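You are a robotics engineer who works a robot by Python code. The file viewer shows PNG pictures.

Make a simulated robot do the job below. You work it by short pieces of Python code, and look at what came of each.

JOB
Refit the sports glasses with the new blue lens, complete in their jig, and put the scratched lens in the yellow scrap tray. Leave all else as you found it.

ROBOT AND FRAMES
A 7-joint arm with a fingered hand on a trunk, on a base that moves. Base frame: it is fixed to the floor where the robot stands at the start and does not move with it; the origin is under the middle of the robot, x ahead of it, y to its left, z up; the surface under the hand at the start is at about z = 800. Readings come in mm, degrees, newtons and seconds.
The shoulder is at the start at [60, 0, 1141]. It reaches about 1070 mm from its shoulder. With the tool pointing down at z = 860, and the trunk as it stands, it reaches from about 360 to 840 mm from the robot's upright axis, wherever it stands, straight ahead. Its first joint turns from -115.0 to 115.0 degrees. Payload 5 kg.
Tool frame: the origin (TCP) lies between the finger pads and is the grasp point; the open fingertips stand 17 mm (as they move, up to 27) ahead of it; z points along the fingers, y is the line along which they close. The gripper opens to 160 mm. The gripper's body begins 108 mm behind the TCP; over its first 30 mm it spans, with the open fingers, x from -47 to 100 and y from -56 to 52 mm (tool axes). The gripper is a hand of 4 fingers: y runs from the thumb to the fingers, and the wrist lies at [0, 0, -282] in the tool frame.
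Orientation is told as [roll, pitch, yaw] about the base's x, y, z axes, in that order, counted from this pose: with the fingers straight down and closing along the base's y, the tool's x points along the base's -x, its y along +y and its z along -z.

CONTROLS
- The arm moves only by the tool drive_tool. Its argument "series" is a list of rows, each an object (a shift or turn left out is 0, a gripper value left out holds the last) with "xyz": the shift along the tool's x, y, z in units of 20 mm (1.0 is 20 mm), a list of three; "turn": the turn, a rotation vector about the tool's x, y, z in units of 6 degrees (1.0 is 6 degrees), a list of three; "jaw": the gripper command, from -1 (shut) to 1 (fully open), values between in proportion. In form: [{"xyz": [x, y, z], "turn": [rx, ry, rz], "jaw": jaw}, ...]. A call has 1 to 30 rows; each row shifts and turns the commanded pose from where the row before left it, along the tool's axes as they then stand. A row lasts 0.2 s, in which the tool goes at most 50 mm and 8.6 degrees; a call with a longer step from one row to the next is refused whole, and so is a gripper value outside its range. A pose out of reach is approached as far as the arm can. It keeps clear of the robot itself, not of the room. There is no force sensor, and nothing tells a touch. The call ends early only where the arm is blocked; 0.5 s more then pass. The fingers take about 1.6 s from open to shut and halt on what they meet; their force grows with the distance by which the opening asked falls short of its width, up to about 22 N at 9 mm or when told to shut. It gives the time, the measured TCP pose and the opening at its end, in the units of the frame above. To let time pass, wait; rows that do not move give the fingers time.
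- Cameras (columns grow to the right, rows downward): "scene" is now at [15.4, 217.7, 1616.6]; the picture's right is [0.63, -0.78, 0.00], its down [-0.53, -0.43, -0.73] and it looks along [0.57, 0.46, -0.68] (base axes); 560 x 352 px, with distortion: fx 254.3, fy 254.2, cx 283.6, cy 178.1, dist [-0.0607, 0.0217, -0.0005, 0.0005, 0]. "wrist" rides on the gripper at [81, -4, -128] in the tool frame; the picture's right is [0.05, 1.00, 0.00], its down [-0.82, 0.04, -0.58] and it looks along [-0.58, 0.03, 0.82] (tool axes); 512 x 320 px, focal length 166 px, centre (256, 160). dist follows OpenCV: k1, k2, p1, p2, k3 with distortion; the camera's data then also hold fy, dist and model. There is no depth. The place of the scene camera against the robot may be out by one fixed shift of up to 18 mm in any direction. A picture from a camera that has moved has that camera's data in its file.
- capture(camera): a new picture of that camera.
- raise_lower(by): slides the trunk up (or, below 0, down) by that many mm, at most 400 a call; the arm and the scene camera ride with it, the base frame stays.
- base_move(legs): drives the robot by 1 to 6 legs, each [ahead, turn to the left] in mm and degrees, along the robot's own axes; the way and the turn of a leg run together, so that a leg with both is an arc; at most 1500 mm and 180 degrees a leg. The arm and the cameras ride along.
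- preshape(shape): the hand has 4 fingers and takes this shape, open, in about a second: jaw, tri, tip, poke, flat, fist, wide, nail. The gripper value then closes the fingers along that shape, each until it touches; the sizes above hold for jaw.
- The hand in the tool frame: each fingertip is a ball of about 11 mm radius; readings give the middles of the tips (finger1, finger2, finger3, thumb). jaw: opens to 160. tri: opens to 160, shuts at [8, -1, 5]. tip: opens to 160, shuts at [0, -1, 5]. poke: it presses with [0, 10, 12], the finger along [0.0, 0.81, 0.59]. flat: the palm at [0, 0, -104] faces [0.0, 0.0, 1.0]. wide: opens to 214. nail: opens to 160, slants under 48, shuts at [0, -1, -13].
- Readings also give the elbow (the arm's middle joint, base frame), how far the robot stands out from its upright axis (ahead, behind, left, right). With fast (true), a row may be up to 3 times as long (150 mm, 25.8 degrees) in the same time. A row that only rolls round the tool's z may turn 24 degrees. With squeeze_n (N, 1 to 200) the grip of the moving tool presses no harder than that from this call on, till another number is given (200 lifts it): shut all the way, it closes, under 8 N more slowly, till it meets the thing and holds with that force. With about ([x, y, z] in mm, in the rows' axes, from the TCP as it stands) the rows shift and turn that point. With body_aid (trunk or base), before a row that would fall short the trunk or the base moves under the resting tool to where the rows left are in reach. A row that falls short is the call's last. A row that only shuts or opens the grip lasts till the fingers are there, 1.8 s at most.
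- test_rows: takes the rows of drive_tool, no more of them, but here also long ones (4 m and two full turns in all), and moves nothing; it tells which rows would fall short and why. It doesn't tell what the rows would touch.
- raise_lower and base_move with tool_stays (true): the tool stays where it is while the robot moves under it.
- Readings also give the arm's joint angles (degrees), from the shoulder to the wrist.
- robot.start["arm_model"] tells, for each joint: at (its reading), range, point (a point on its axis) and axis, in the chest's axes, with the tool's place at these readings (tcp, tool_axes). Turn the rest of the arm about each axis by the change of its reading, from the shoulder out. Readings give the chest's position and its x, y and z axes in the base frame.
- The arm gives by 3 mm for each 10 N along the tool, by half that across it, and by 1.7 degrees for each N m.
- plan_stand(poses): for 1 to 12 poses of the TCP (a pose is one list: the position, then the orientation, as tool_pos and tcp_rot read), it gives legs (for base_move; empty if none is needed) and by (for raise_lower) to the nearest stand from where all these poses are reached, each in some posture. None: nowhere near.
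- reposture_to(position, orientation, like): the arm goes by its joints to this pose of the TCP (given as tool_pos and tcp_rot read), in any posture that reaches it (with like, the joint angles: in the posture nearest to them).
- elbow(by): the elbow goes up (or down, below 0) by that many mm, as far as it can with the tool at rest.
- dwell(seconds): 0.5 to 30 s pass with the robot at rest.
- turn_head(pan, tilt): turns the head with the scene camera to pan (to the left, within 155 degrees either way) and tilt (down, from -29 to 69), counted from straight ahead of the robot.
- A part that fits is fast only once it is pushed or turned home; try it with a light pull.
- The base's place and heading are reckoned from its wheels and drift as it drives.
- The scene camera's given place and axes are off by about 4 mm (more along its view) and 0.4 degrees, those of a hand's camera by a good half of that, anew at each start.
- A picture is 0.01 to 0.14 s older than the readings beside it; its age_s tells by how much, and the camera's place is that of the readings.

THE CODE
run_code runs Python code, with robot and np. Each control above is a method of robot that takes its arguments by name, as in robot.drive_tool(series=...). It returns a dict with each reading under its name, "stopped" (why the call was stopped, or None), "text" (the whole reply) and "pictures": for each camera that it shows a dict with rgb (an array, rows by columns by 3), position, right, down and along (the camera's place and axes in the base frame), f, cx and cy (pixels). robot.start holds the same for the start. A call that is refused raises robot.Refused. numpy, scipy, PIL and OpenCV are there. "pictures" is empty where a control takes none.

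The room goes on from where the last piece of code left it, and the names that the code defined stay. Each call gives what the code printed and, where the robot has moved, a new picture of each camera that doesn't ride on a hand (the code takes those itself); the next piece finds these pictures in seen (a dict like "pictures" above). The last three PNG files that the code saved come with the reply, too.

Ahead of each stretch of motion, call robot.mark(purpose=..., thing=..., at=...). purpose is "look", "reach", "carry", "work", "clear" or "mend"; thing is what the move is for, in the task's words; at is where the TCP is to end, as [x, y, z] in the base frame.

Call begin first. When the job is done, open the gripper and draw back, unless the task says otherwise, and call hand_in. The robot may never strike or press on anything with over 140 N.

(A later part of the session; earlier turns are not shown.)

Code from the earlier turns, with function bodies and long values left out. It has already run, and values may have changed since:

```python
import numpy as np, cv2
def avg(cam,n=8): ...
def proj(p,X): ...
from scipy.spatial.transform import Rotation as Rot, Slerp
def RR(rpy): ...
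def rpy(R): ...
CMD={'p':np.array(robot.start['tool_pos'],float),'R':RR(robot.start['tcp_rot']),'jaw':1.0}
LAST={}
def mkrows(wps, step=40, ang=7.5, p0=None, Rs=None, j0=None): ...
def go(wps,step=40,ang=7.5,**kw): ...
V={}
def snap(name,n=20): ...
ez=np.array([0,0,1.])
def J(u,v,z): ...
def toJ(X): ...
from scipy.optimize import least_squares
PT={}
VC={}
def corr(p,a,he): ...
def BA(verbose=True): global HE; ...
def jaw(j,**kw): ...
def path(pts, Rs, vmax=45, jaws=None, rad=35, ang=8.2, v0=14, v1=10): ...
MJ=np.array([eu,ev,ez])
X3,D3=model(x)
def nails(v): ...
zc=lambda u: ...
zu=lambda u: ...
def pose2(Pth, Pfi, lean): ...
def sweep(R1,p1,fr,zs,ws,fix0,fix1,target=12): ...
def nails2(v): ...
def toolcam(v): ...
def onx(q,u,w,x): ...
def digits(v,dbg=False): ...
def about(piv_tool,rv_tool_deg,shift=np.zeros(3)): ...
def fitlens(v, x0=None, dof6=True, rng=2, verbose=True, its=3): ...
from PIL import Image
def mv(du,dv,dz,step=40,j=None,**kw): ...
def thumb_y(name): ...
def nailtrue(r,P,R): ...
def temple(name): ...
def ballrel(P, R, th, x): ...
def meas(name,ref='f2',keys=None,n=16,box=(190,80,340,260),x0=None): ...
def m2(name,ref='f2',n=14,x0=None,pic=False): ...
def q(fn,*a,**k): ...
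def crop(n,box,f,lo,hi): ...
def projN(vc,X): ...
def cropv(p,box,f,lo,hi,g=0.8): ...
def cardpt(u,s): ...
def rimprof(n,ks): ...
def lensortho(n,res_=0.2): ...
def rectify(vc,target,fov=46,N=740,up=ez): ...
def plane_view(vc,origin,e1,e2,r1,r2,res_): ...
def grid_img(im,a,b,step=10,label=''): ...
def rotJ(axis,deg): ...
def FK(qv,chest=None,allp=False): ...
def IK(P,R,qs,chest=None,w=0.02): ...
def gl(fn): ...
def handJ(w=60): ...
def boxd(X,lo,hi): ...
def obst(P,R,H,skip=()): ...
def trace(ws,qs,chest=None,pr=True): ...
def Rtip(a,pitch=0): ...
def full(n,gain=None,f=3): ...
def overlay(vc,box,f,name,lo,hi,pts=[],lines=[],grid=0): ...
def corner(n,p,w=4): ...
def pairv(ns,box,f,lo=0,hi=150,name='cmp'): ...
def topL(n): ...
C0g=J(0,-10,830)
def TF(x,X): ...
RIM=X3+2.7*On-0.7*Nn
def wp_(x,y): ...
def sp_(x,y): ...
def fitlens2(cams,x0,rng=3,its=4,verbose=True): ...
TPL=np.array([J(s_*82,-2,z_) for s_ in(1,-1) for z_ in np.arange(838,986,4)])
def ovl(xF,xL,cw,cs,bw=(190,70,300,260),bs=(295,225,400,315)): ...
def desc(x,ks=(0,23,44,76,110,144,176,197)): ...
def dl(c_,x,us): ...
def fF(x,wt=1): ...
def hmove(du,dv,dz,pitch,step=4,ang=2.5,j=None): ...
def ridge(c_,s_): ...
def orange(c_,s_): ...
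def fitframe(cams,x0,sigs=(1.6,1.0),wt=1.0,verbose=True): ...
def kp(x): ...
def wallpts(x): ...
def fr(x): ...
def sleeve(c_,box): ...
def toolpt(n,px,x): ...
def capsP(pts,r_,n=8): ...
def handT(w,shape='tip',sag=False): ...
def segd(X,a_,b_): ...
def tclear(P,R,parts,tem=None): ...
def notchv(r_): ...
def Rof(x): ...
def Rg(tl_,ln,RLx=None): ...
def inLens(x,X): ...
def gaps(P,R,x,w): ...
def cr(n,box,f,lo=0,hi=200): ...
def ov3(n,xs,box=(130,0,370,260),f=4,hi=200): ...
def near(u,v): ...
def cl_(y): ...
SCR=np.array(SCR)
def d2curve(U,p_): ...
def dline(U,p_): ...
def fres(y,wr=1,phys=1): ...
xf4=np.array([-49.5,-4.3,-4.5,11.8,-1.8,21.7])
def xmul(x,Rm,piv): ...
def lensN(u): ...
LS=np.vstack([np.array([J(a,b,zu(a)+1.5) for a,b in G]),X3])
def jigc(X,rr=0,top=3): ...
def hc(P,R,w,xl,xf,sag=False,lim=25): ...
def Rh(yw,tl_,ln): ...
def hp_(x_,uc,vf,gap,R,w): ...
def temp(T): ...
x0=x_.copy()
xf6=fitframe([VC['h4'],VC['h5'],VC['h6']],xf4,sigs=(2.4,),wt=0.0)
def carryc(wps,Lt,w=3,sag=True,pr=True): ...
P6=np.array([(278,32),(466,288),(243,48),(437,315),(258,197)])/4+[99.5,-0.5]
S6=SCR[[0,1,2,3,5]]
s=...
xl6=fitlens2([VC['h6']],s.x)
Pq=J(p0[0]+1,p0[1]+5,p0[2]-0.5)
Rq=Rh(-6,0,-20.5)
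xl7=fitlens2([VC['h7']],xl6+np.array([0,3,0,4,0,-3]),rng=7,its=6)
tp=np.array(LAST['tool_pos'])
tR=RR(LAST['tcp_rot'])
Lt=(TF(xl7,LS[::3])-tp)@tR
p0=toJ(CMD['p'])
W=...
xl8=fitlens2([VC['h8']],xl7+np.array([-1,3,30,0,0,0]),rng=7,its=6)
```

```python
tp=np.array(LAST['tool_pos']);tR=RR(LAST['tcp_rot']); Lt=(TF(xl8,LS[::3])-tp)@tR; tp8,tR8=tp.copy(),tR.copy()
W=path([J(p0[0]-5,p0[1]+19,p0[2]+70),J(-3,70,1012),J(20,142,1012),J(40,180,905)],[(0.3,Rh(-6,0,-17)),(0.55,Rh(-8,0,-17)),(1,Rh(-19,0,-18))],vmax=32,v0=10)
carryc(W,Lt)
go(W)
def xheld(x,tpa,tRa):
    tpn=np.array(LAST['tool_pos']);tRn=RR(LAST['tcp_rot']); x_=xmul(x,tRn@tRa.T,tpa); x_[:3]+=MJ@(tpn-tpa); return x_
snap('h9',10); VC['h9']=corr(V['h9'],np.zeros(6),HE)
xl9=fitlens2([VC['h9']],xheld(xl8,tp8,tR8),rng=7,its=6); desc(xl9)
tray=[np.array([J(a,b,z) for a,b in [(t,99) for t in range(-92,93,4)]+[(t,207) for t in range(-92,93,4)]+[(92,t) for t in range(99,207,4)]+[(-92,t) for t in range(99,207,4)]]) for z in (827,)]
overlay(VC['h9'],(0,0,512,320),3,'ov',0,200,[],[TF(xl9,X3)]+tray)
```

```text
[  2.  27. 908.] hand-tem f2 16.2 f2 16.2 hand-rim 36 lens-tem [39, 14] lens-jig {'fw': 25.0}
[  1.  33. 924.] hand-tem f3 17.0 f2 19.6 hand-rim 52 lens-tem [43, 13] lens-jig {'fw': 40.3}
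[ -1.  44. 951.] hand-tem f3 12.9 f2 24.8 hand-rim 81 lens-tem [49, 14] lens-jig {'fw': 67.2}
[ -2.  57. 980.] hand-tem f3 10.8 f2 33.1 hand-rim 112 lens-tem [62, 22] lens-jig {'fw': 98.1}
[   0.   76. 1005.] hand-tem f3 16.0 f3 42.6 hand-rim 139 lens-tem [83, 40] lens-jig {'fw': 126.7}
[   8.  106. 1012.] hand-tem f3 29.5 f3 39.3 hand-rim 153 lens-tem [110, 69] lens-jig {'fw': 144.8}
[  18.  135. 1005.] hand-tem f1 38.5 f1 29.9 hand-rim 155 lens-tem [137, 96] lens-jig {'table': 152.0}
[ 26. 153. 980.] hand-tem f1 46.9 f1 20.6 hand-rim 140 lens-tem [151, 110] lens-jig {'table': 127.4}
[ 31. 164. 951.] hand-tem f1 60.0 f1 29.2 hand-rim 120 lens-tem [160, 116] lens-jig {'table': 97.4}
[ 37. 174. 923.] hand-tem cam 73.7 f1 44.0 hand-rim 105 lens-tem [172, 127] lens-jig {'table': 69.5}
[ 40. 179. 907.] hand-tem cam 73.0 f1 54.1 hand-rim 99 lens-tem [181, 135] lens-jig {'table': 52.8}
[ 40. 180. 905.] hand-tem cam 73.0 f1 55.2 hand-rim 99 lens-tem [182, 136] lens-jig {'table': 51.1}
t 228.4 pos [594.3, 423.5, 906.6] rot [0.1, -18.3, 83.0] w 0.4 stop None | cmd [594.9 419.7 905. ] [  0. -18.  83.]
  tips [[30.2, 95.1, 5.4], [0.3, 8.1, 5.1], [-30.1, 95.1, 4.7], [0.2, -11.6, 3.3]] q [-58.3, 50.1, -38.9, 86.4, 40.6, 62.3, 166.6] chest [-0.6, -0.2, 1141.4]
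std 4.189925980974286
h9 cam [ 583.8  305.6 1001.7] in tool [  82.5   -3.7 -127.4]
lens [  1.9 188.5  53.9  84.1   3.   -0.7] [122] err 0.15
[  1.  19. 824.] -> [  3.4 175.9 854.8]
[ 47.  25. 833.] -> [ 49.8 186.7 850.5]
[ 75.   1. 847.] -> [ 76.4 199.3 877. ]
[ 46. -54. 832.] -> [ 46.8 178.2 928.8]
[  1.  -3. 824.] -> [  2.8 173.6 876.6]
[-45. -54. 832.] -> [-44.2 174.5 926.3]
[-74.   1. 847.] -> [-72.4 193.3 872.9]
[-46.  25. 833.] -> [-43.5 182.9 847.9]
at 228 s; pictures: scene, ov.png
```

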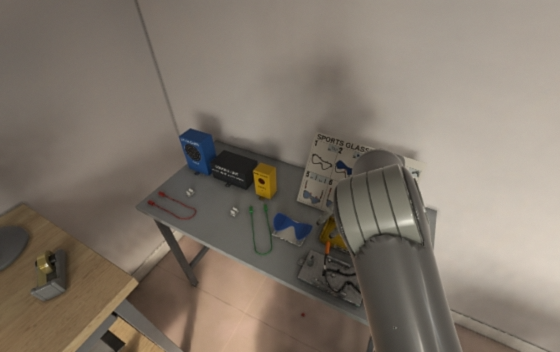

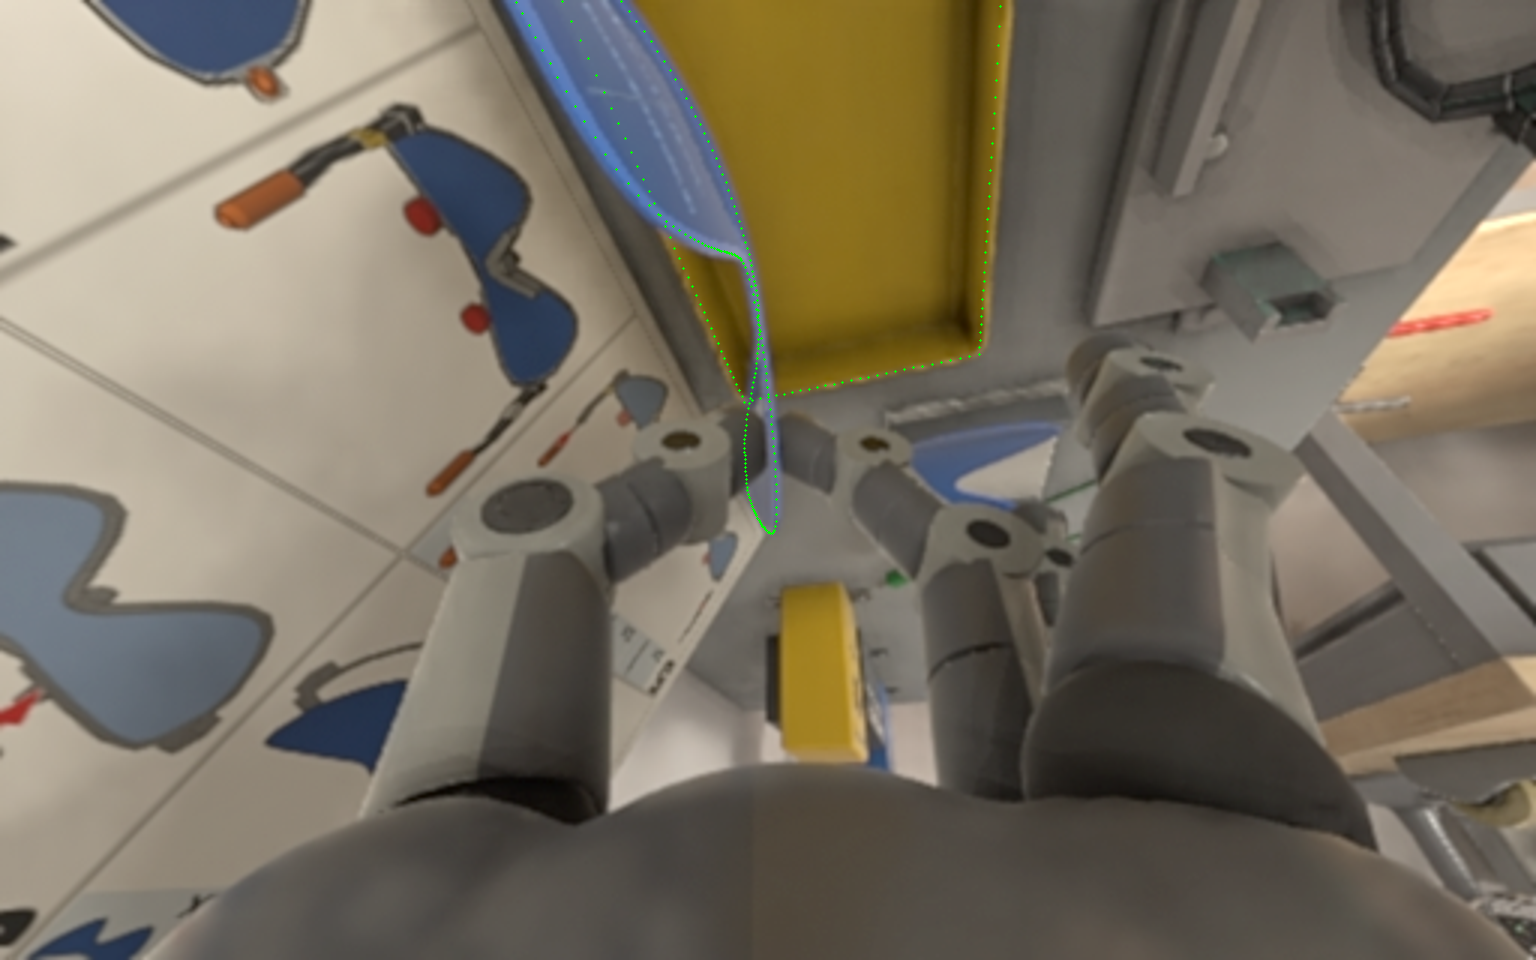

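```python
off=np.array(LAST['tool_pos'])-CMD['p']; print(MJ@off)
Ra=Rh(-19,0,-19.5); Rb=Rh(-14,0,-14)
W1=path([J(38,179,860.5)],[(1,Ra)],vmax=16,v0=10,v1=4)
W2=[(J(38,173,860),Ra,9/80-1,7),(J(38,162,855),Rh(-17,0,-18),16/80-1,7),(J(38,155,848),Rh(-15,0,-16),25/80-1,7),(J(38,152,844),Rb,40/80-1,7),(J(38,151,846),Rb,58/80-1,7),(J(38,151,848),Rb,76/80-1,7),(J(38,151,848),Rb,76/80-1,7)]
for wp in W2: print(toJ(wp[0]).round(),hc(wp[0],wp[1],(wp[2]+1)*80,None,xf6,lim=30))
print(robot.test_rows(series=mkrows(W1+W2)[0])['text'][:200])
go(W1)
snap('h10',6); VC['h10']=corr(V['h10'],np.zeros(6),HE)
xl10=fitlens2([VC['h10']],xheld(xl9,V['h9']['tp'],V['h9']['tR']),rng=7,its=6); desc(xl10); print(toJ(np.array(LAST['tool_pos'])))
overlay(VC['h10'],(0,0,512,320),3,'ov',0,200,[],[TF(xl10,X3)]+tray)
```

```text
[3.88023239 0.26237878 1.6       ]
[ 38. 173. 860.] {'f1': (None, 54, 58, 23)}
[ 38. 162. 855.] {'f1': (None, 42, 47, 18)}
[ 38. 155. 848.] {'f1': (None, 32, 40, 14), 'f3': (None, 79, 74, 28)}
[ 38. 152. 844.] {'f1': (None, 28, 38, 12), 'f3': (None, 74, 72, 22)}
[ 38. 151. 846.] {'f1': (None, 28, 37, 14), 'f3': (None, 74, 70, 22)}
[ 38. 151. 848.] {'f1': (None, 29, 36, 16), 'f3': (None, 75, 70, 23)}
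[ 38. 151. 848.] {'f1': (None, 29, 36, 16), 'f3': (None, 75, 70, 23)}
every row is in reach
fingertips at the last pose, as now bent (base frame): [[471.0, 388.0, 837.0], [559.0, 414.0, 844.0], [473.0, 446.0, 851.0], [578.0, 413.0, 846.0]]
t 229.6 pos [596.0, 418.1, 862.1] rot [-0.2, -19.4, 83.0] w 0.4 stop None | cmd [594.3 417.5 860.5] [ -0.  -19.5  83. ]
  tips [[30.2, 95.1, 5.4], [0.3, 8.1, 5.1], [-30.1, 95.1, 4.7], [0.2, -11.6, 3.3]] q [-56.1, 52.9, -35.9, 88.0, 46.8, 57.0, 162.8] chest [-0.6, -0.1, 1141.4]
std 2.0106252750244726
h10 cam [585.8 299.9 955.3] in tool [  80.9   -4.7 -127.3]
lens [ -1.9 190.8   8.8  83.4   3.5   0.1] [126] err 0.16
[  1.  19. 824.] -> [ -0.  178.6 809.7]
[ 47.  25. 833.] -> [ 46.5 189.3 806.2]
[ 75.   1. 847.] -> [ 72.7 201.4 833.4]
[ 46. -54. 832.] -> [ 42.3 179.8 884.4]
[  1.  -3. 824.] -> [ -0.9 176.1 831.5]
[-45. -54. 832.] -> [-48.7 176.4 880.4]
[-74.   1. 847.] -> [-76.  196.  826.8]
[-46.  25. 833.] -> [-46.7 185.9 802.1]
[ 38.24478548 180.80250658 862.1       ]
at 230 s; pictures: scene, ov.png
```

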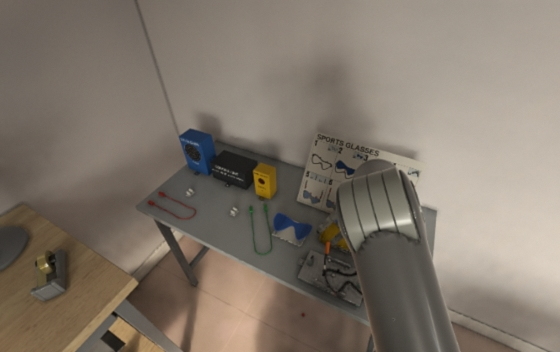

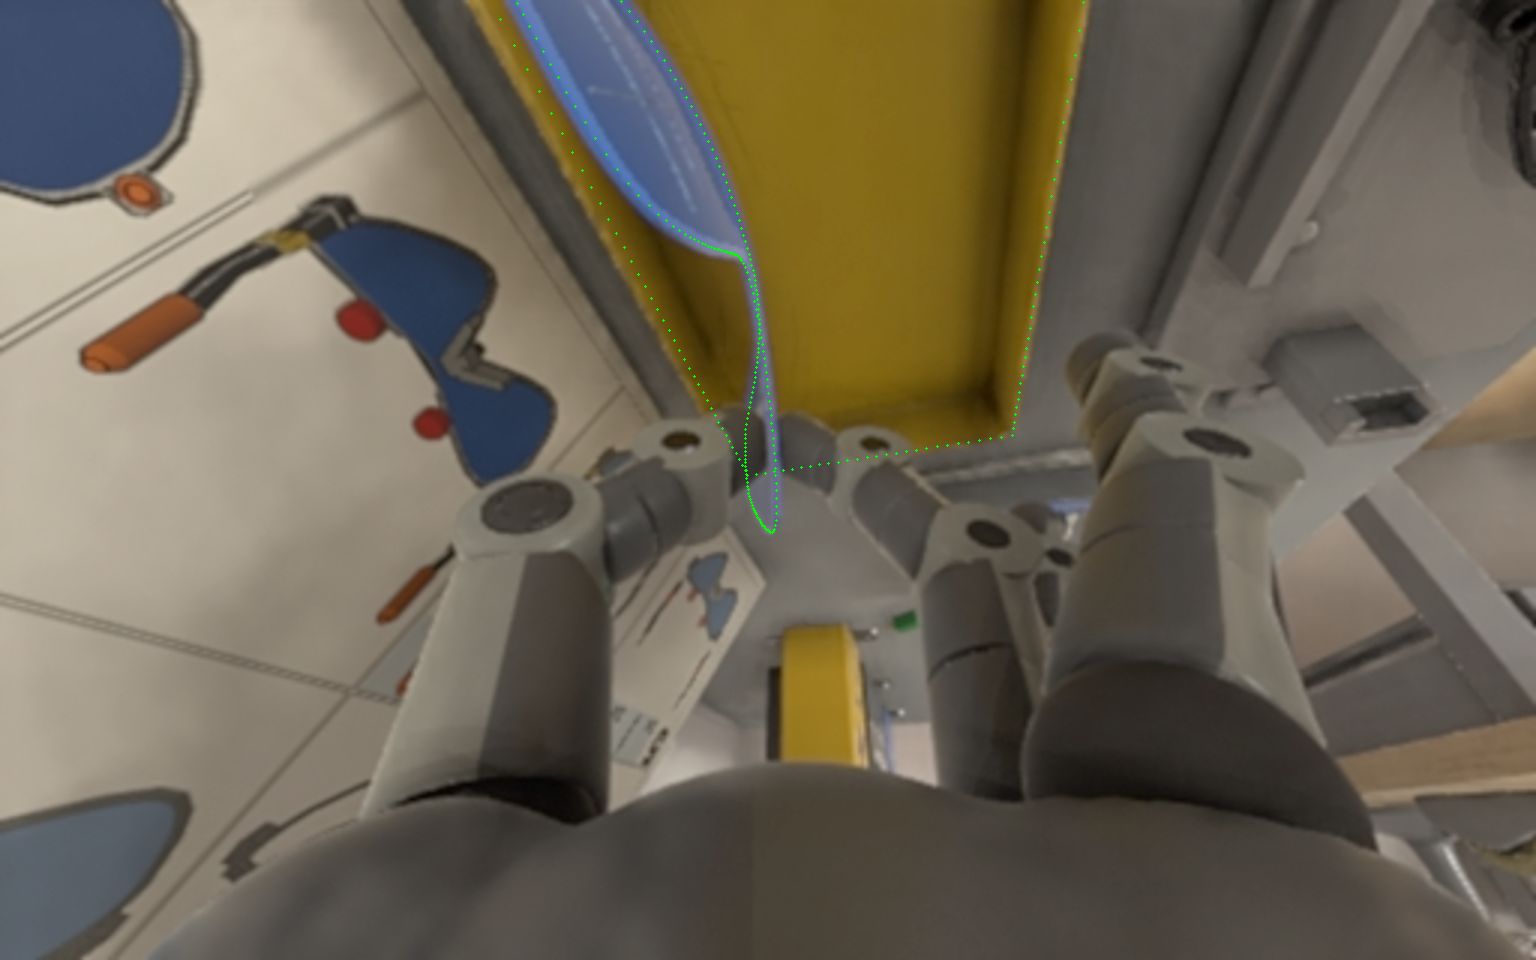

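```python
W2=[(J(38,174,858),Ra,2/80-1,7),(J(38,168,856.5),Ra,9/80-1,7),(J(38,161,853),Rh(-17,0,-18),16/80-1,7),(J(38,155,847),Rh(-15,0,-16),25/80-1,7),(J(38,152,843),Rb,38/80-1,7),(J(38,151,844),Rb,52/80-1,7),(J(38,151,847),Rb,66/80-1,7),(J(38,151,848),Rb,78/80-1,7),(J(38,151,848),Rb,78/80-1,7),(J(38,151,848),Rb,78/80-1,7)]
go(W2,squeeze_n=200)
snap('h11',6); full('h11')
```

```text
t 232.2 pos [567.6, 413.0, 849.3] rot [-0.1, -14.0, 88.0] w 76.6 stop None | cmd [566.9 411.7 848. ] [ -0. -14.  88.]
  tips [[29.6, 124.2, -15.3], [-0.3, 48.4, 5.4], [-30.1, 123.7, -14.5], [-0.6, -51.3, 4.3]] q [-59.6, 53.3, -37.1, 89.2, 41.3, 58.0, 163.3] chest [-0.6, -0.1, 1141.4]
std 3.245389524437938
h11 cam [567.6 302.6 953.4] in tool [  81.9   -4.1 -127.7]
at 232 s; pictures: scene, full.png
```

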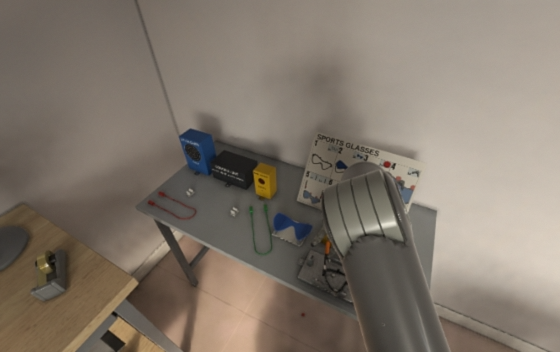

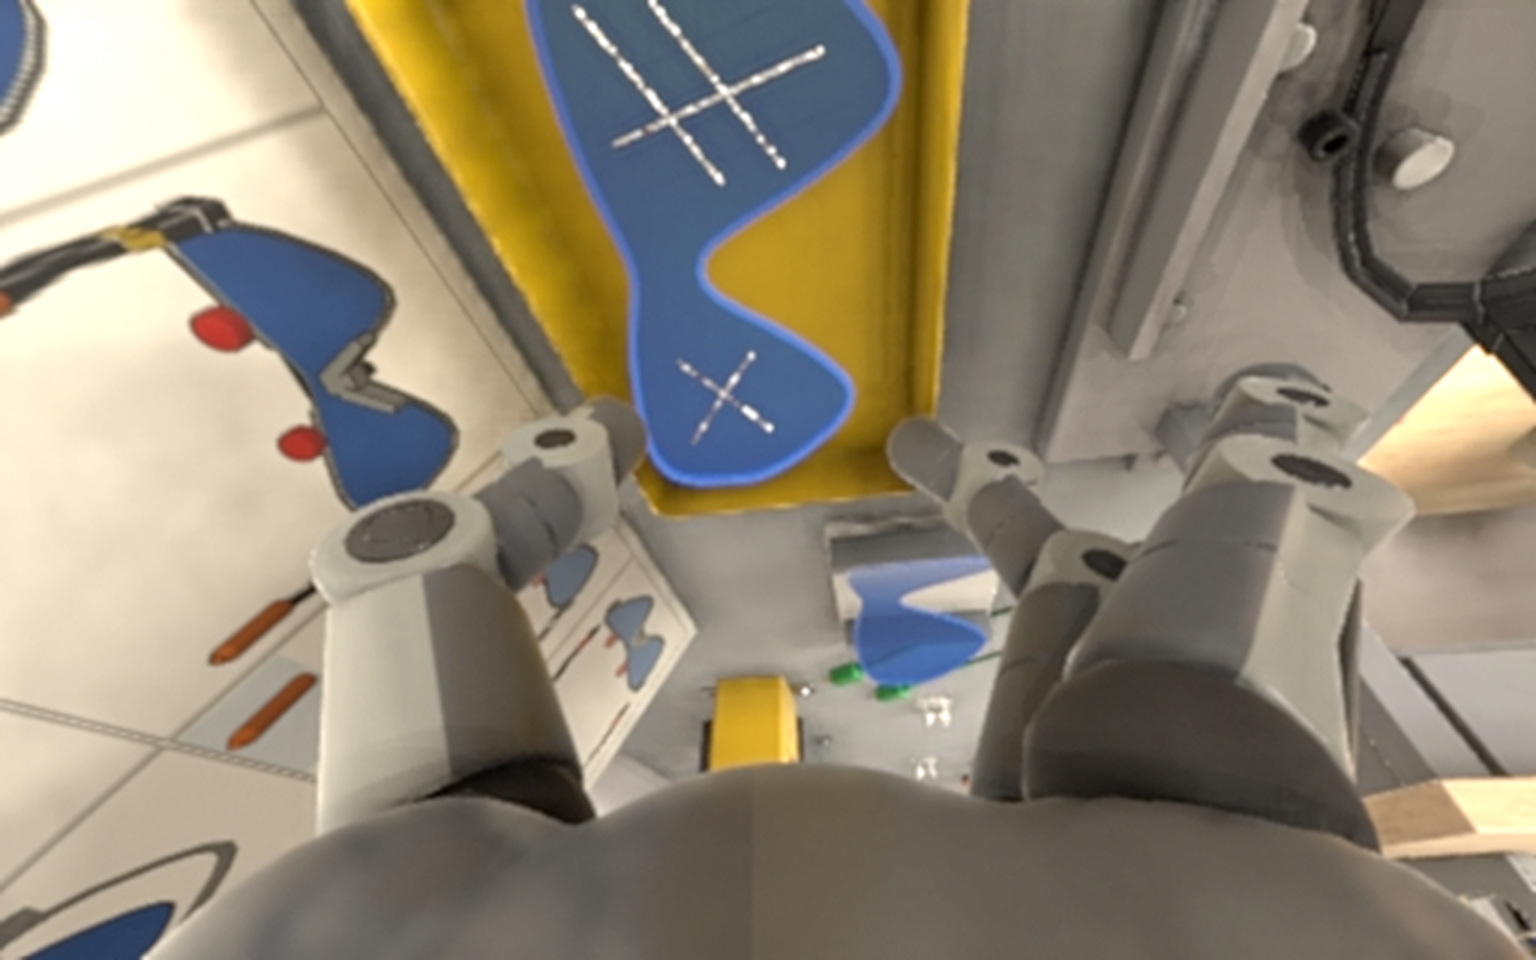

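```python
VC['h11']=corr(V['h11'],np.zeros(6),HE)
BL=J(30.5,31.2,830.7); BR=J(-29.5,31.2,830.7); BN=J(0.8,-12,828)
def crops(items,half=12,f=14,hi=120):
    Is=[]
    for n,X in items:
        u_=np.array(proj(VC[n],X)).ravel(); x0_=int(np.clip(round(u_[0])-half,0,512-2*half)); y0_=int(np.clip(round(u_[1])-half,0,320-2*half))
        I=overlay(VC[n],(x0_,y0_,x0_+2*half,y0_+2*half),f,'tmp',0,hi,[X],[],grid=4); Is.append(I)
    w=Is[0].width; nc=min(5,len(Is)); I=Image.new('RGB',(w*nc,w*-(-len(Is)//nc)))
    for i,a in enumerate(Is): I.paste(a,((i%nc)*w,(i//nc)*w))
    I.save('/tmp/crops.png')
import os
crops([(n,TF(xf4,B)[0]) for B,ns in ((BL,('h6','h7','h8','h11')),(BR,('h6','h7','h8')),(BN,('h4','h6','h7','h8'))) for n in ns])
os.remove('/tmp/tmp.png')
```

```text
at 232 s; pictures: crops.png
```

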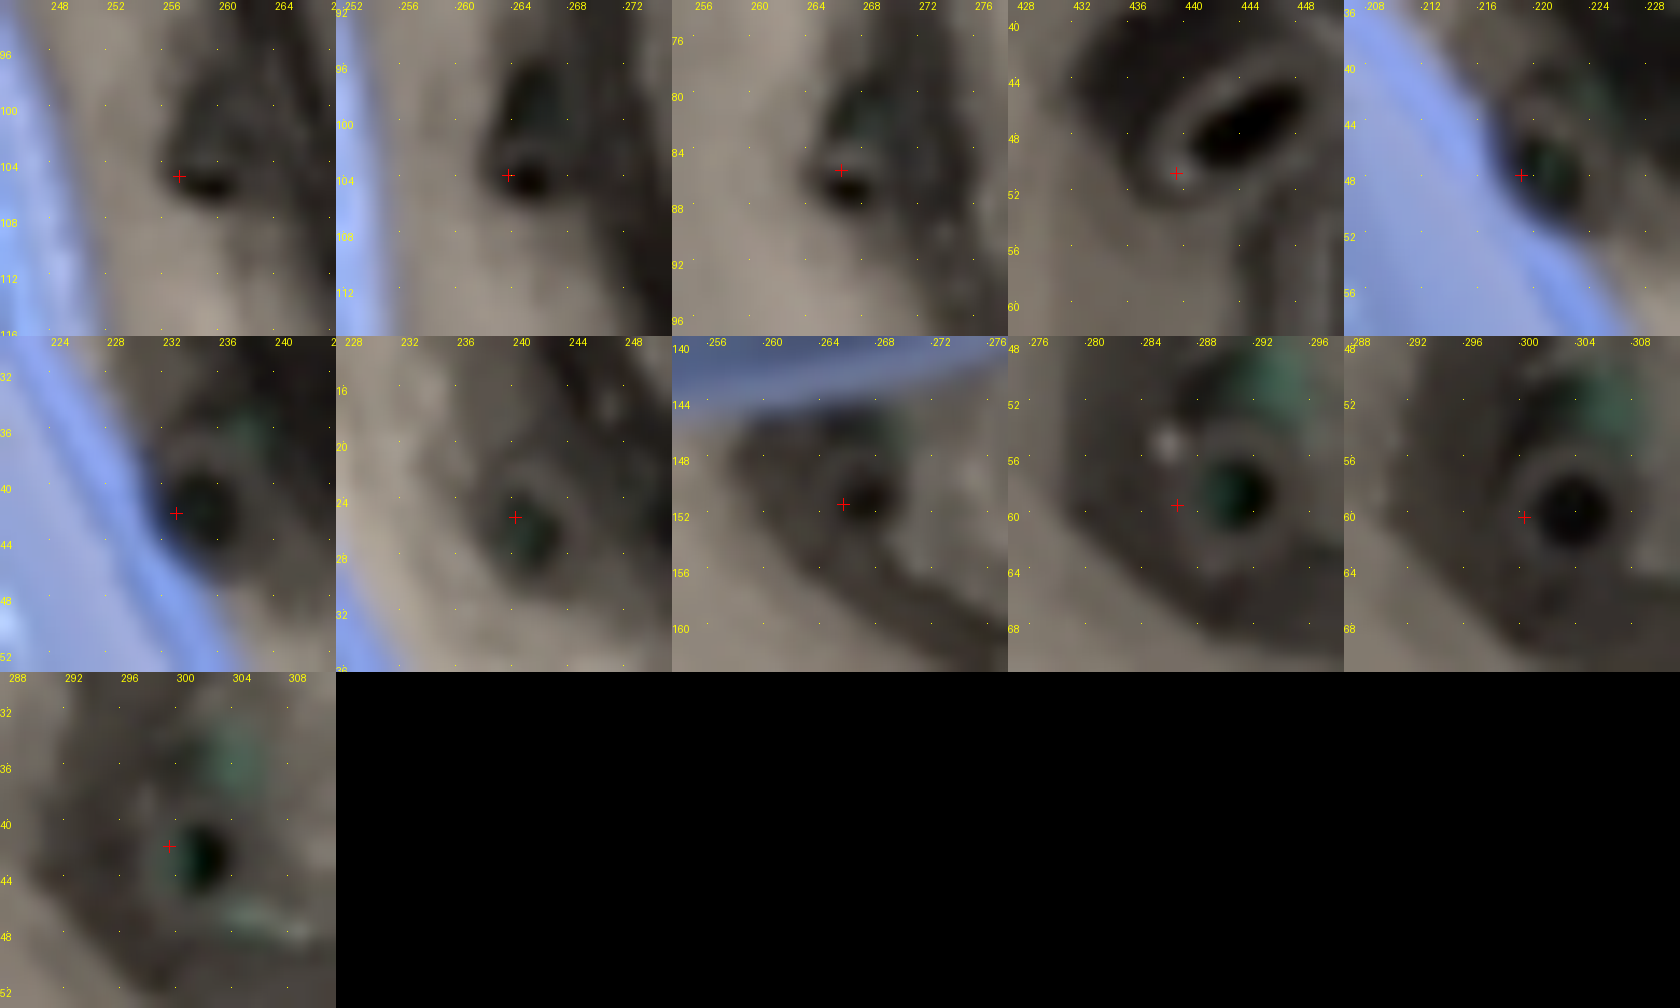

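```python
OB=[('h6',BL,2,.6),('h7',BL,1.4,.4),('h8',BL,.5,1.4),('h11',BL,4.9,-3.2),('h6',BR,2.2,0),('h7',BR,1.9,0),('h8',BR,.9,1.1),('h4',BN,1.6,-.4),('h6',BN,4.4,-.8),('h7',BN,3.6,-.4),('h8',BN,1.9,1)]
OB=[(n,B,np.array(proj(VC[n],TF(xf4,B))).ravel()+[a,b]) for n,B,a,b in OB]
for B in (BL,BR,BN):
    o=[(n,p_) for n,B_,p_ in OB if B_ is B]
    s=least_squares(lambda X:np.concatenate([(np.array(proj(VC[n],X)).ravel()-p_)*(0.4 if n=='h11' else 1) for n,p_ in o]),TF(xf4,B)[0]); print(toJ(s.x).round(1),toJ(TF(xf4,B)[0]).round(1),s.fun.round(1))
def fres2(y):
    return np.r_[fres(y,0.2,0)*0.6,np.concatenate([(np.array(proj(VC[n],TF(y,B))).ravel()-p_)*(0.4 if n=='h11' else 1) for n,B,p_ in OB])]
s=least_squares(fres2,xf4,loss='soft_l1'); xf7=s.x; print(xf7.round(1),s.fun[-22:].round(1)); kp(xf7)
for B in (BL,BR,BN): print(toJ(TF(xf7,B)[0]).round(1))
overlay(VC['h11'],(380,0,512,140),7,'ov',0,150,[TF(xf7,BL)[0],TF(xf7,BL-[0,0,9])[0],J(0.8,-12,819),J(0.8,-12,810),J(30.5,31.2,821),J(30.5,31.2,810),J(40,36,828),J(40,42,828),J(40,42,810)],[TF(xf7,RIM),TF(xf7,TPL)])
overlay(VC['h8'],(200,0,400,260),5,'ov2',0,150,[J(0.8,-12,819),J(0.8,-12,810),J(-29.5,31.2,821),J(-46,-52,828)],[TF(xf7,RIM),TF(xf7,TPL)])
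```

```text
[ -6.9  10.6 820.1] [ -6.1  12.  818. ] [-0.8  0.   0.   0.3  0.8 -0.9  0.2  1. ]
[-59.2  34.1 810.8] [-61.9  34.2 817.5] [ 0.2 -0.1 -0.4  0.3  0.2 -0.2]
[-45.8 -20.9 815.4] [-49.6 -16.8 824. ] [ 0.   1.4 -0.3 -0.2 -0.7 -0.1  0.7 -0.5]
[-49.2  -5.7  -5.6  11.1  -0.5  21.8] [-0.7 -0.2 -0.1  0.1  0.7 -1.  -1.2  1.5 -0.2 -0.1  0.1  0.1  0.8 -0.9 -0.6  0.7 -2.8  0.4 -2.1  0.1 -0.6 -1.1]
{'hingeL': [30, -37, 833], 'hingeR': [-122, 24, 829], 'bossL': [-6, 9, 810], 'bossR': [-62, 31, 808], 'nose': [-50, -20, 815], 'dip': [-37, 11, 811], 'topL': [37, -10, 977], 'pinch': [-119, 40, 916], 'lobeL': [-23, -75, 834], 'lobeR': [-109, -41, 831]}
[ -5.6  10.7 818.1]
[-61.3  32.9 816.4]
[-49.2 -18.1 822.8]
at 232 s; pictures: ov.png, ov2.png
```

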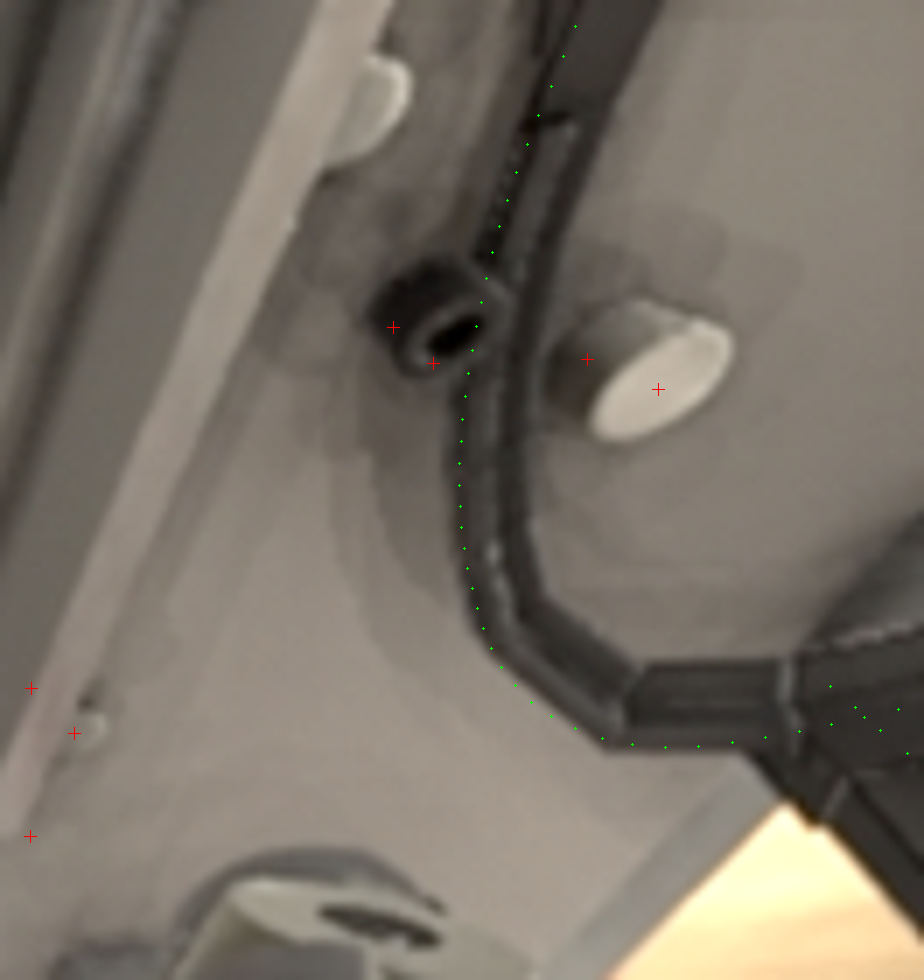

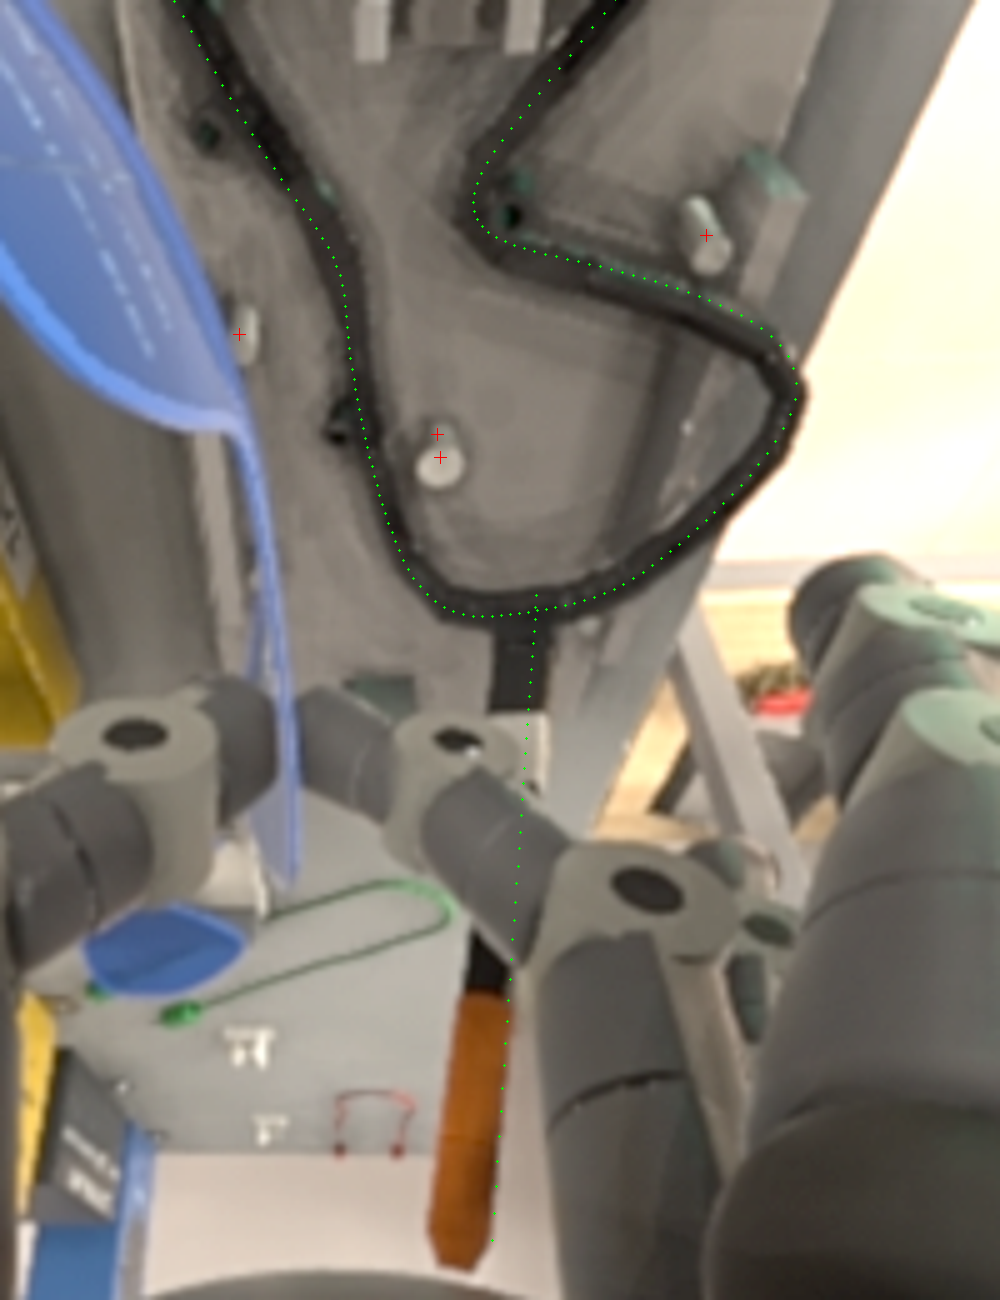

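```python
xf8=xf7+np.array([-0.8,0.2,2.2,2,-0.5,0]); kp(xf8); print([toJ(TF(xf8,B)[0]).round(1) for B in (BL,BR,BN)])
TEM=[(np.array([30,-36,832.]),np.array([40,-6,976.])),(np.array([-122,25,831.]),np.array([-113,57,977.]))]
def gripB(xf,ln,zF=822.3,zT=822.6,uF=-0.3):
    F=TF(xf,J(uF,-26.8,824))[0]; F[2]=zF; b=TF(xf,BL)[0]; d=b-F; d[2]=0; d/=np.linalg.norm(d); T=b+d*15.8; T[2]=zT
    D=np.linalg.norm(T-F); w=D-24; y=(F-T)/D
    z=-ez-(-ez@y)*y; z/=np.linalg.norm(z); R=np.stack([np.cross(y,z),y,z],1)
    R=R@Rot.from_rotvec([0,np.radians(ln),0]).as_matrix()@Rot.from_rotvec([-1.7/D,0,0]).as_matrix()
    return F-R@[0,11+w/2,6],R,w
def rel(P,R,xa,xb):
    Rm=Rof(xb)@Rof(xa).T; return TF(xb,C0g)[0]+Rm@(P-TF(xa,C0g)[0]),Rm@R
for ln in (-12,-6,0,6,12):
    P_,R_,w=gripB(xf8,ln); print(ln,toJ(P_).round(1),rpy(R_).round(),round(w,1),hc(P_,R_,w+9,None,xf8))
    print('    desc',[min(tclear(P_+[0,0,h],R_,handT(w+9)).items(),key=lambda a:a[1]) for h in (20,40,70,100,130)])
    P2_,R2_=rel(P_,R_,xf8,np.array([0,0,4,0,0,0.])); print('    seat',toJ(P2_).round(1),rpy(R2_).round(),{k:jigc(P2_+H[:,:3]@R2_.T,H[:,3],1) for k,H in handT(w).items() if k in('thumb','f2','f1','f3')})
print(toJ(CMD['p']))
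```

```text
{'hingeL': [30, -37, 835], 'hingeR': [-123, 24, 831], 'bossL': [-7, 9, 810], 'bossR': [-63, 31, 809], 'nose': [-51, -20, 817], 'dip': [-38, 11, 812], 'topL': [38, -5, 978], 'pinch': [-118, 44, 917], 'lobeL': [-24, -74, 838], 'lobeR': [-110, -40, 835]}
[array([ -6.5,  10.6, 818.8]), array([-62.2,  32.8, 817.2]), array([-50.1, -18. , 825.1])]
-12 [-27.   -5.3 827.5] [  1. -12. 152.] 57.6 {'cam': (None, 95, 16, 96), 'rod': (None, 113, 22, 117), 'body': (None, 84, 15, 78), 'thumb': (None, 6, 45, -3), 'f2': (None, 0, 55, 1), 'f1': (None, 5, 25, 26)}
    desc [('cam', 13.3), ('cam', 12.9), ('cam', 21.2), ('thumb', 29.4), ('thumb', 25.8)]
    seat [ 17.6   7.4 838.5] [-10.  -4. 132.] {'thumb': {'fw': 1.3}, 'f2': {'plN': 0.2}, 'f1': {'nw': 3.9}, 'f3': {'nw': 27.2}}
-6 [-26.6  -5.7 827.6] [  1.  -6. 152.] 57.6 {'cam': (None, 103, 14, 100), 'rod': (None, 121, 23, 120), 'body': (None, 91, 10, 83), 'thumb': (None, 6, 38, -2), 'f2': (None, 0, 65, 1), 'f1': (None, 8, 38, 28)}
    desc [('body', 9.8), ('body', 9.9), ('cam', 28.3), ('thumb', 27.8), ('thumb', 23.9)]
    seat [ 18.1   7.1 838.5] [-10.   1. 130.] {'thumb': {'fw': 1.3}, 'f2': {'plN': 0.2}, 'f1': {'nw': 6.2}, 'f3': {'table': 26.1}}
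0 [-26.3  -6.1 827.6] [  1.   0. 152.] 57.6 {'cam': (None, 111, 14, 103), 'body': (None, 87, -1, 88), 'thumb': (None, 6, 25, -1), 'f2': (None, 1, 67, 1), 'f1': (None, 10, 49, 31)}
    desc [('body', -0.5), ('body', -0.1), ('thumb', 22.5), ('thumb', 24.6), ('thumb', 21.9)]
    seat [ 18.5   6.9 838.5] [-10.   7. 129.] {'thumb': {'fw': 1.3}, 'f2': {'plN': 0.2}, 'f1': {'nw': 8.6}, 'f3': {'table': 23.6}}
6 [-25.9  -6.5 827.6] [  1.   6. 152.] 57.6 {'cam': (None, 120, 22, 108), 'body': (None, 80, -3, 91), 'thumb': (None, 6, 13, -1), 'f2': (None, 0, 68, 1), 'f1': (None, 13, 58, 34)}
    desc [('body', -4.4), ('body', -5.6), ('thumb', 13.4), ('thumb', 19.9), ('thumb', 19.4)]
    seat [ 19.    6.7 838.4] [-10.  13. 128.] {'thumb': {'fw': 1.3}, 'f2': {'plN': 0.2}, 'f1': {'nw': 11.4}, 'f3': {'table': 20.9}}
12 [-25.6  -6.9 827.5] [  1.  12. 152.] 57.6 {'body': (None, 74, 2, 83), 'thumb': (None, 6, 1, 0), 'f2': (None, 0, 63, 1), 'f1': (None, 16, 65, 37)}
    desc [('thumb', -0.9), ('thumb', -1.6), ('thumb', 3.9), ('thumb', 13.8), ('thumb', 16.6)]
    seat [ 19.5   6.4 838.2] [-10.  19. 127.] {'thumb': {'fw': 1.3}, 'f2': {'plN': 0.2}, 'f1': {'nw': 14.2}, 'f3': {'table': 18.2}}
[ 38. 151. 848.]
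at 232 s; pictures: none, as the robot has not moved
```

```python
PB,RB,wB=gripB(xf8,-10)
pb=toJ(PB)
W=path([J(36,150,1005),J(pb[0]+6,pb[1]+20,1012),J(pb[0],pb[1],960),J(pb[0],pb[1],872)],[(0.2,CMD['R']),(0.62,RB)],vmax=42,jaws=[(0.5,66/80-1),(1,66/80-1)],rad=45)
for wp in W:
    tc=tclear(wp[0],wp[1],handT((wp[2]+1)*80)); k=min(tc,key=tc.get); print(toJ(wp[0]).round(),k,tc[k],obst(wp[0],wp[1],np.vstack(list(handT(70).values())),skip=('tR','tL','rack','table')))
print(robot.test_rows(series=mkrows(W)[0])['text'][:60])
```

```text
[ 38. 151. 862.] f1 33.0 {'jig': 7, 'tray': 18, 'card': 61}
[ 38. 151. 886.] f1 27.9 {'jig': 31, 'tray': 41, 'card': 74}
[ 37. 151. 926.] f1 19.5 {'jig': 72, 'tray': 82, 'card': 97}
[ 37. 150. 953.] f1 20.8 {'jig': 99, 'tray': 109, 'card': 112}
[ 36. 149. 975.] f3 21.9 {'jig': 121, 'tray': 131, 'card': 125}
[ 32. 140. 994.] f3 23.2 {'jig': 137, 'tray': 150, 'card': 144}
[  24.  122. 1005.] f3 35.4 {'jig': 142, 'tray': 161, 'card': 166}
[  16.  102. 1007.] f3 54.7 {'jig': 143, 'tray': 164, 'card': 186}
[   8.   82. 1009.] f1 57.4 {'jig': 143, 'tray': 165, 'card': 206}
[  -1.   62. 1010.] f1 58.4 {'jig': 145, 'tray': 166, 'card': 226}
[  -9.   42. 1010.] f1 61.9 {'jig': 145, 'tray': 167, 'card': 246}
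[-23.   8. 992.] thumb 32.6 {'jig': 127, 'tray': 159, 'card': 266}
[-26.  -3. 952.] thumb 27.2 {'jig': 87, 'tray': 128, 'card': 253}
[-27.  -5. 910.] thumb 31.6 {'jig': 45, 'tray': 96, 'card': 233}
[-27.  -5. 885.] cam 15.7 {'jig': 20, 'tray': 79, 'card': 223}
[-27.  -5. 872.] cam 12.7 {'jig': 7, 'tray': 72, 'card': 218}
every row is in reach
fingertips at the last pose, as now be
at 232 s; pictures: scene
```

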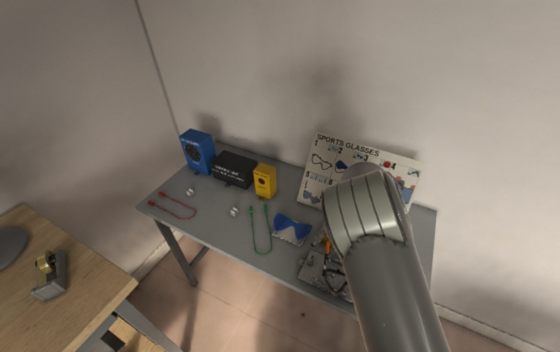

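```python
W=path([J(36,152,1005),J(pb[0]+6,pb[1]+20,1012),J(pb[0],pb[1],960),J(pb[0],pb[1],902)],[(0.22,CMD['R']),(0.68,RB)],vmax=42,jaws=[(0.5,66/80-1),(1,66/80-1)],rad=45)
robot.mark(purpose='reach',thing='frame of the glasses',at=PB.round().tolist())
go(W)
snap('i1'); VC['i1']=corr(V['i1'],np.zeros(6),HE); V['si1']=avg('scene',10)
overlay(VC['i1'],(0,0,512,320),3,'ov',0,200,[TF(xf8,B)[0] for B in (BL,BR,BN)],[TF(xf8,RIM[::2])]+temp(TEM))
```

```text
t 237.2 pos [426.7, 317.1, 903.9] rot [0.8, -9.9, 151.9] w 66.3 stop None | cmd [427.4 315.7 902. ] [  1.  -10.  151.9]
  tips [[29.8, 124.6, -15.2], [1.0, 44.4, 6.9], [-30.1, 121.0, -13.2], [-0.5, -45.8, 3.9]] q [-58.8, 32.6, -28.1, 110.6, 15.1, 58.3, 114.3] chest [-0.8, -0.3, 1141.4]
std 4.143388875655666
i1 cam [ 520.4  273.4 1015.4] in tool [  82.5   -3.8 -127.7]
std 0.7285748462656079
at 237 s; pictures: scene, ov.png
```

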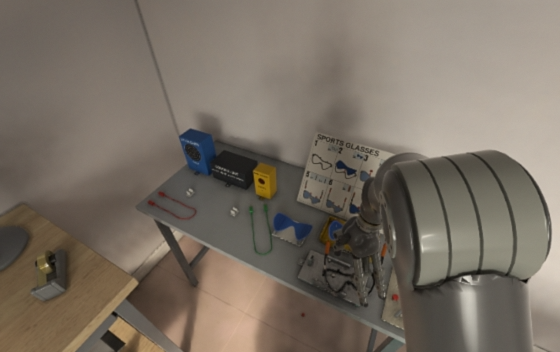

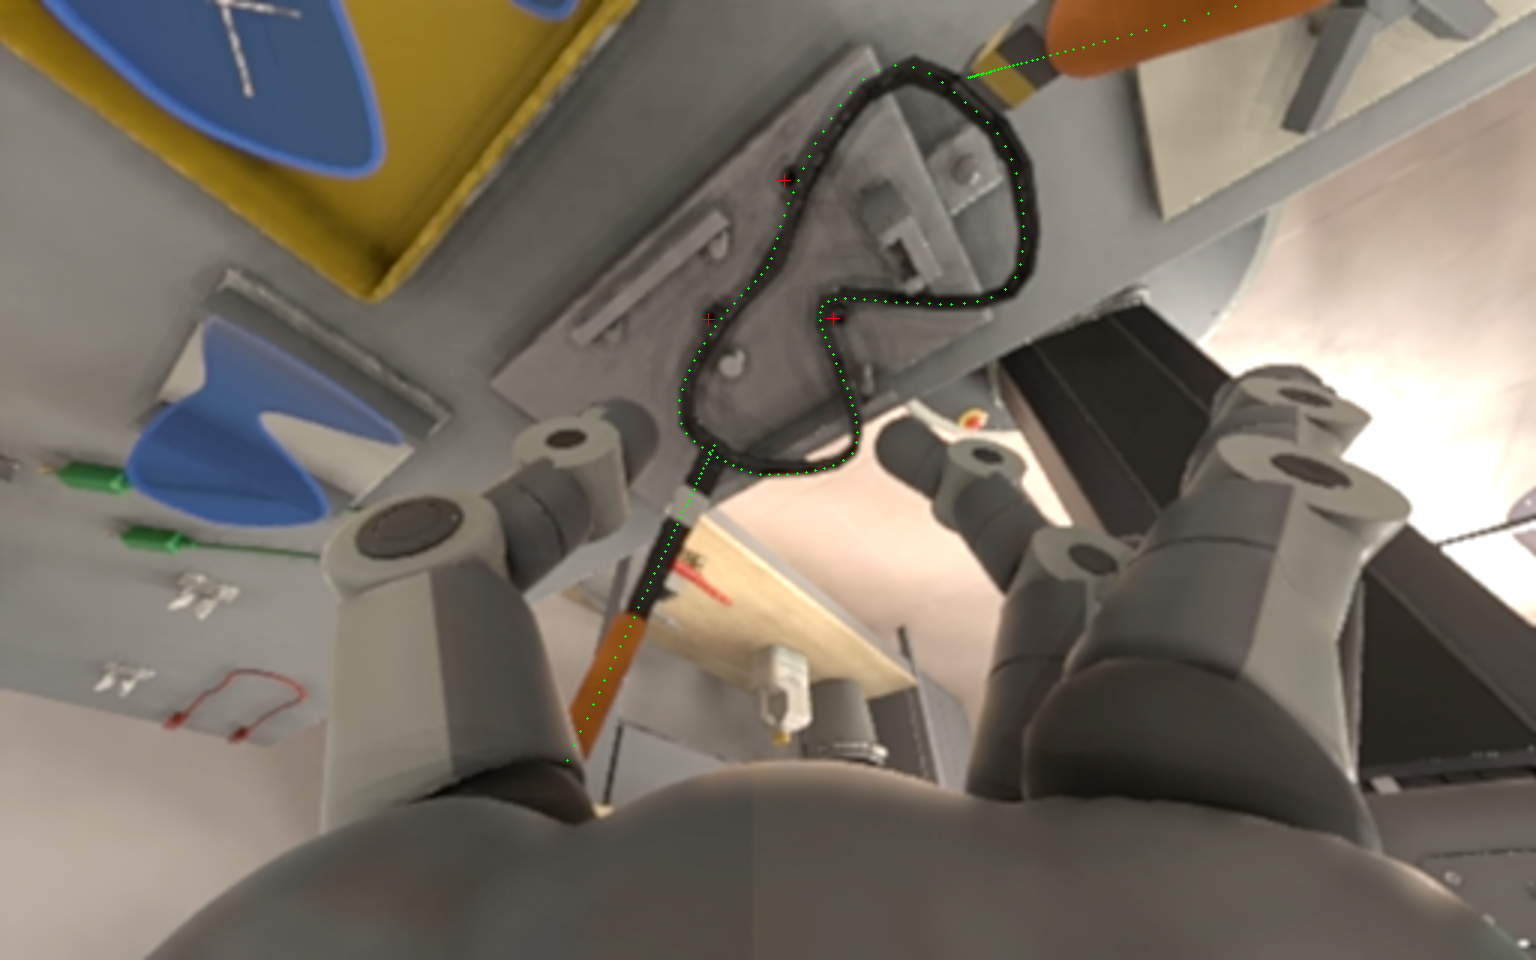

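```python
keys=['jigFR','jigNR','jigFL','wFL','wFR']
crops([('i1',PT[k]) for k in keys]+[('i1',TF(xf8,B)[0]) for B in (BL,BR,BN)]+[('i1',J(0.8,-12,819))],half=10,f=16,hi=150); os.remove('/tmp/tmp.png')
print([np.round(proj(VC['i1'],PT[k]),1) for k in keys]); print([toJ(PT[k]).round(1) for k in keys])
```

```text
[array([[288.,  14.]]), array([[330.4, 105.4]]), array([[162.3, 127.7]]), array([[189.8, 111.3]]), array([[242.2,  73.4]])]
[array([-103.4,   46.6,  810.5]), array([-103.4,  -67.1,  810.5]), array([105.7,  47.3, 809.8]), array([ 40.2,  42.5, 827. ]), array([-40.2,  36.6, 827. ])]
at 237 s; pictures: crops.png
```

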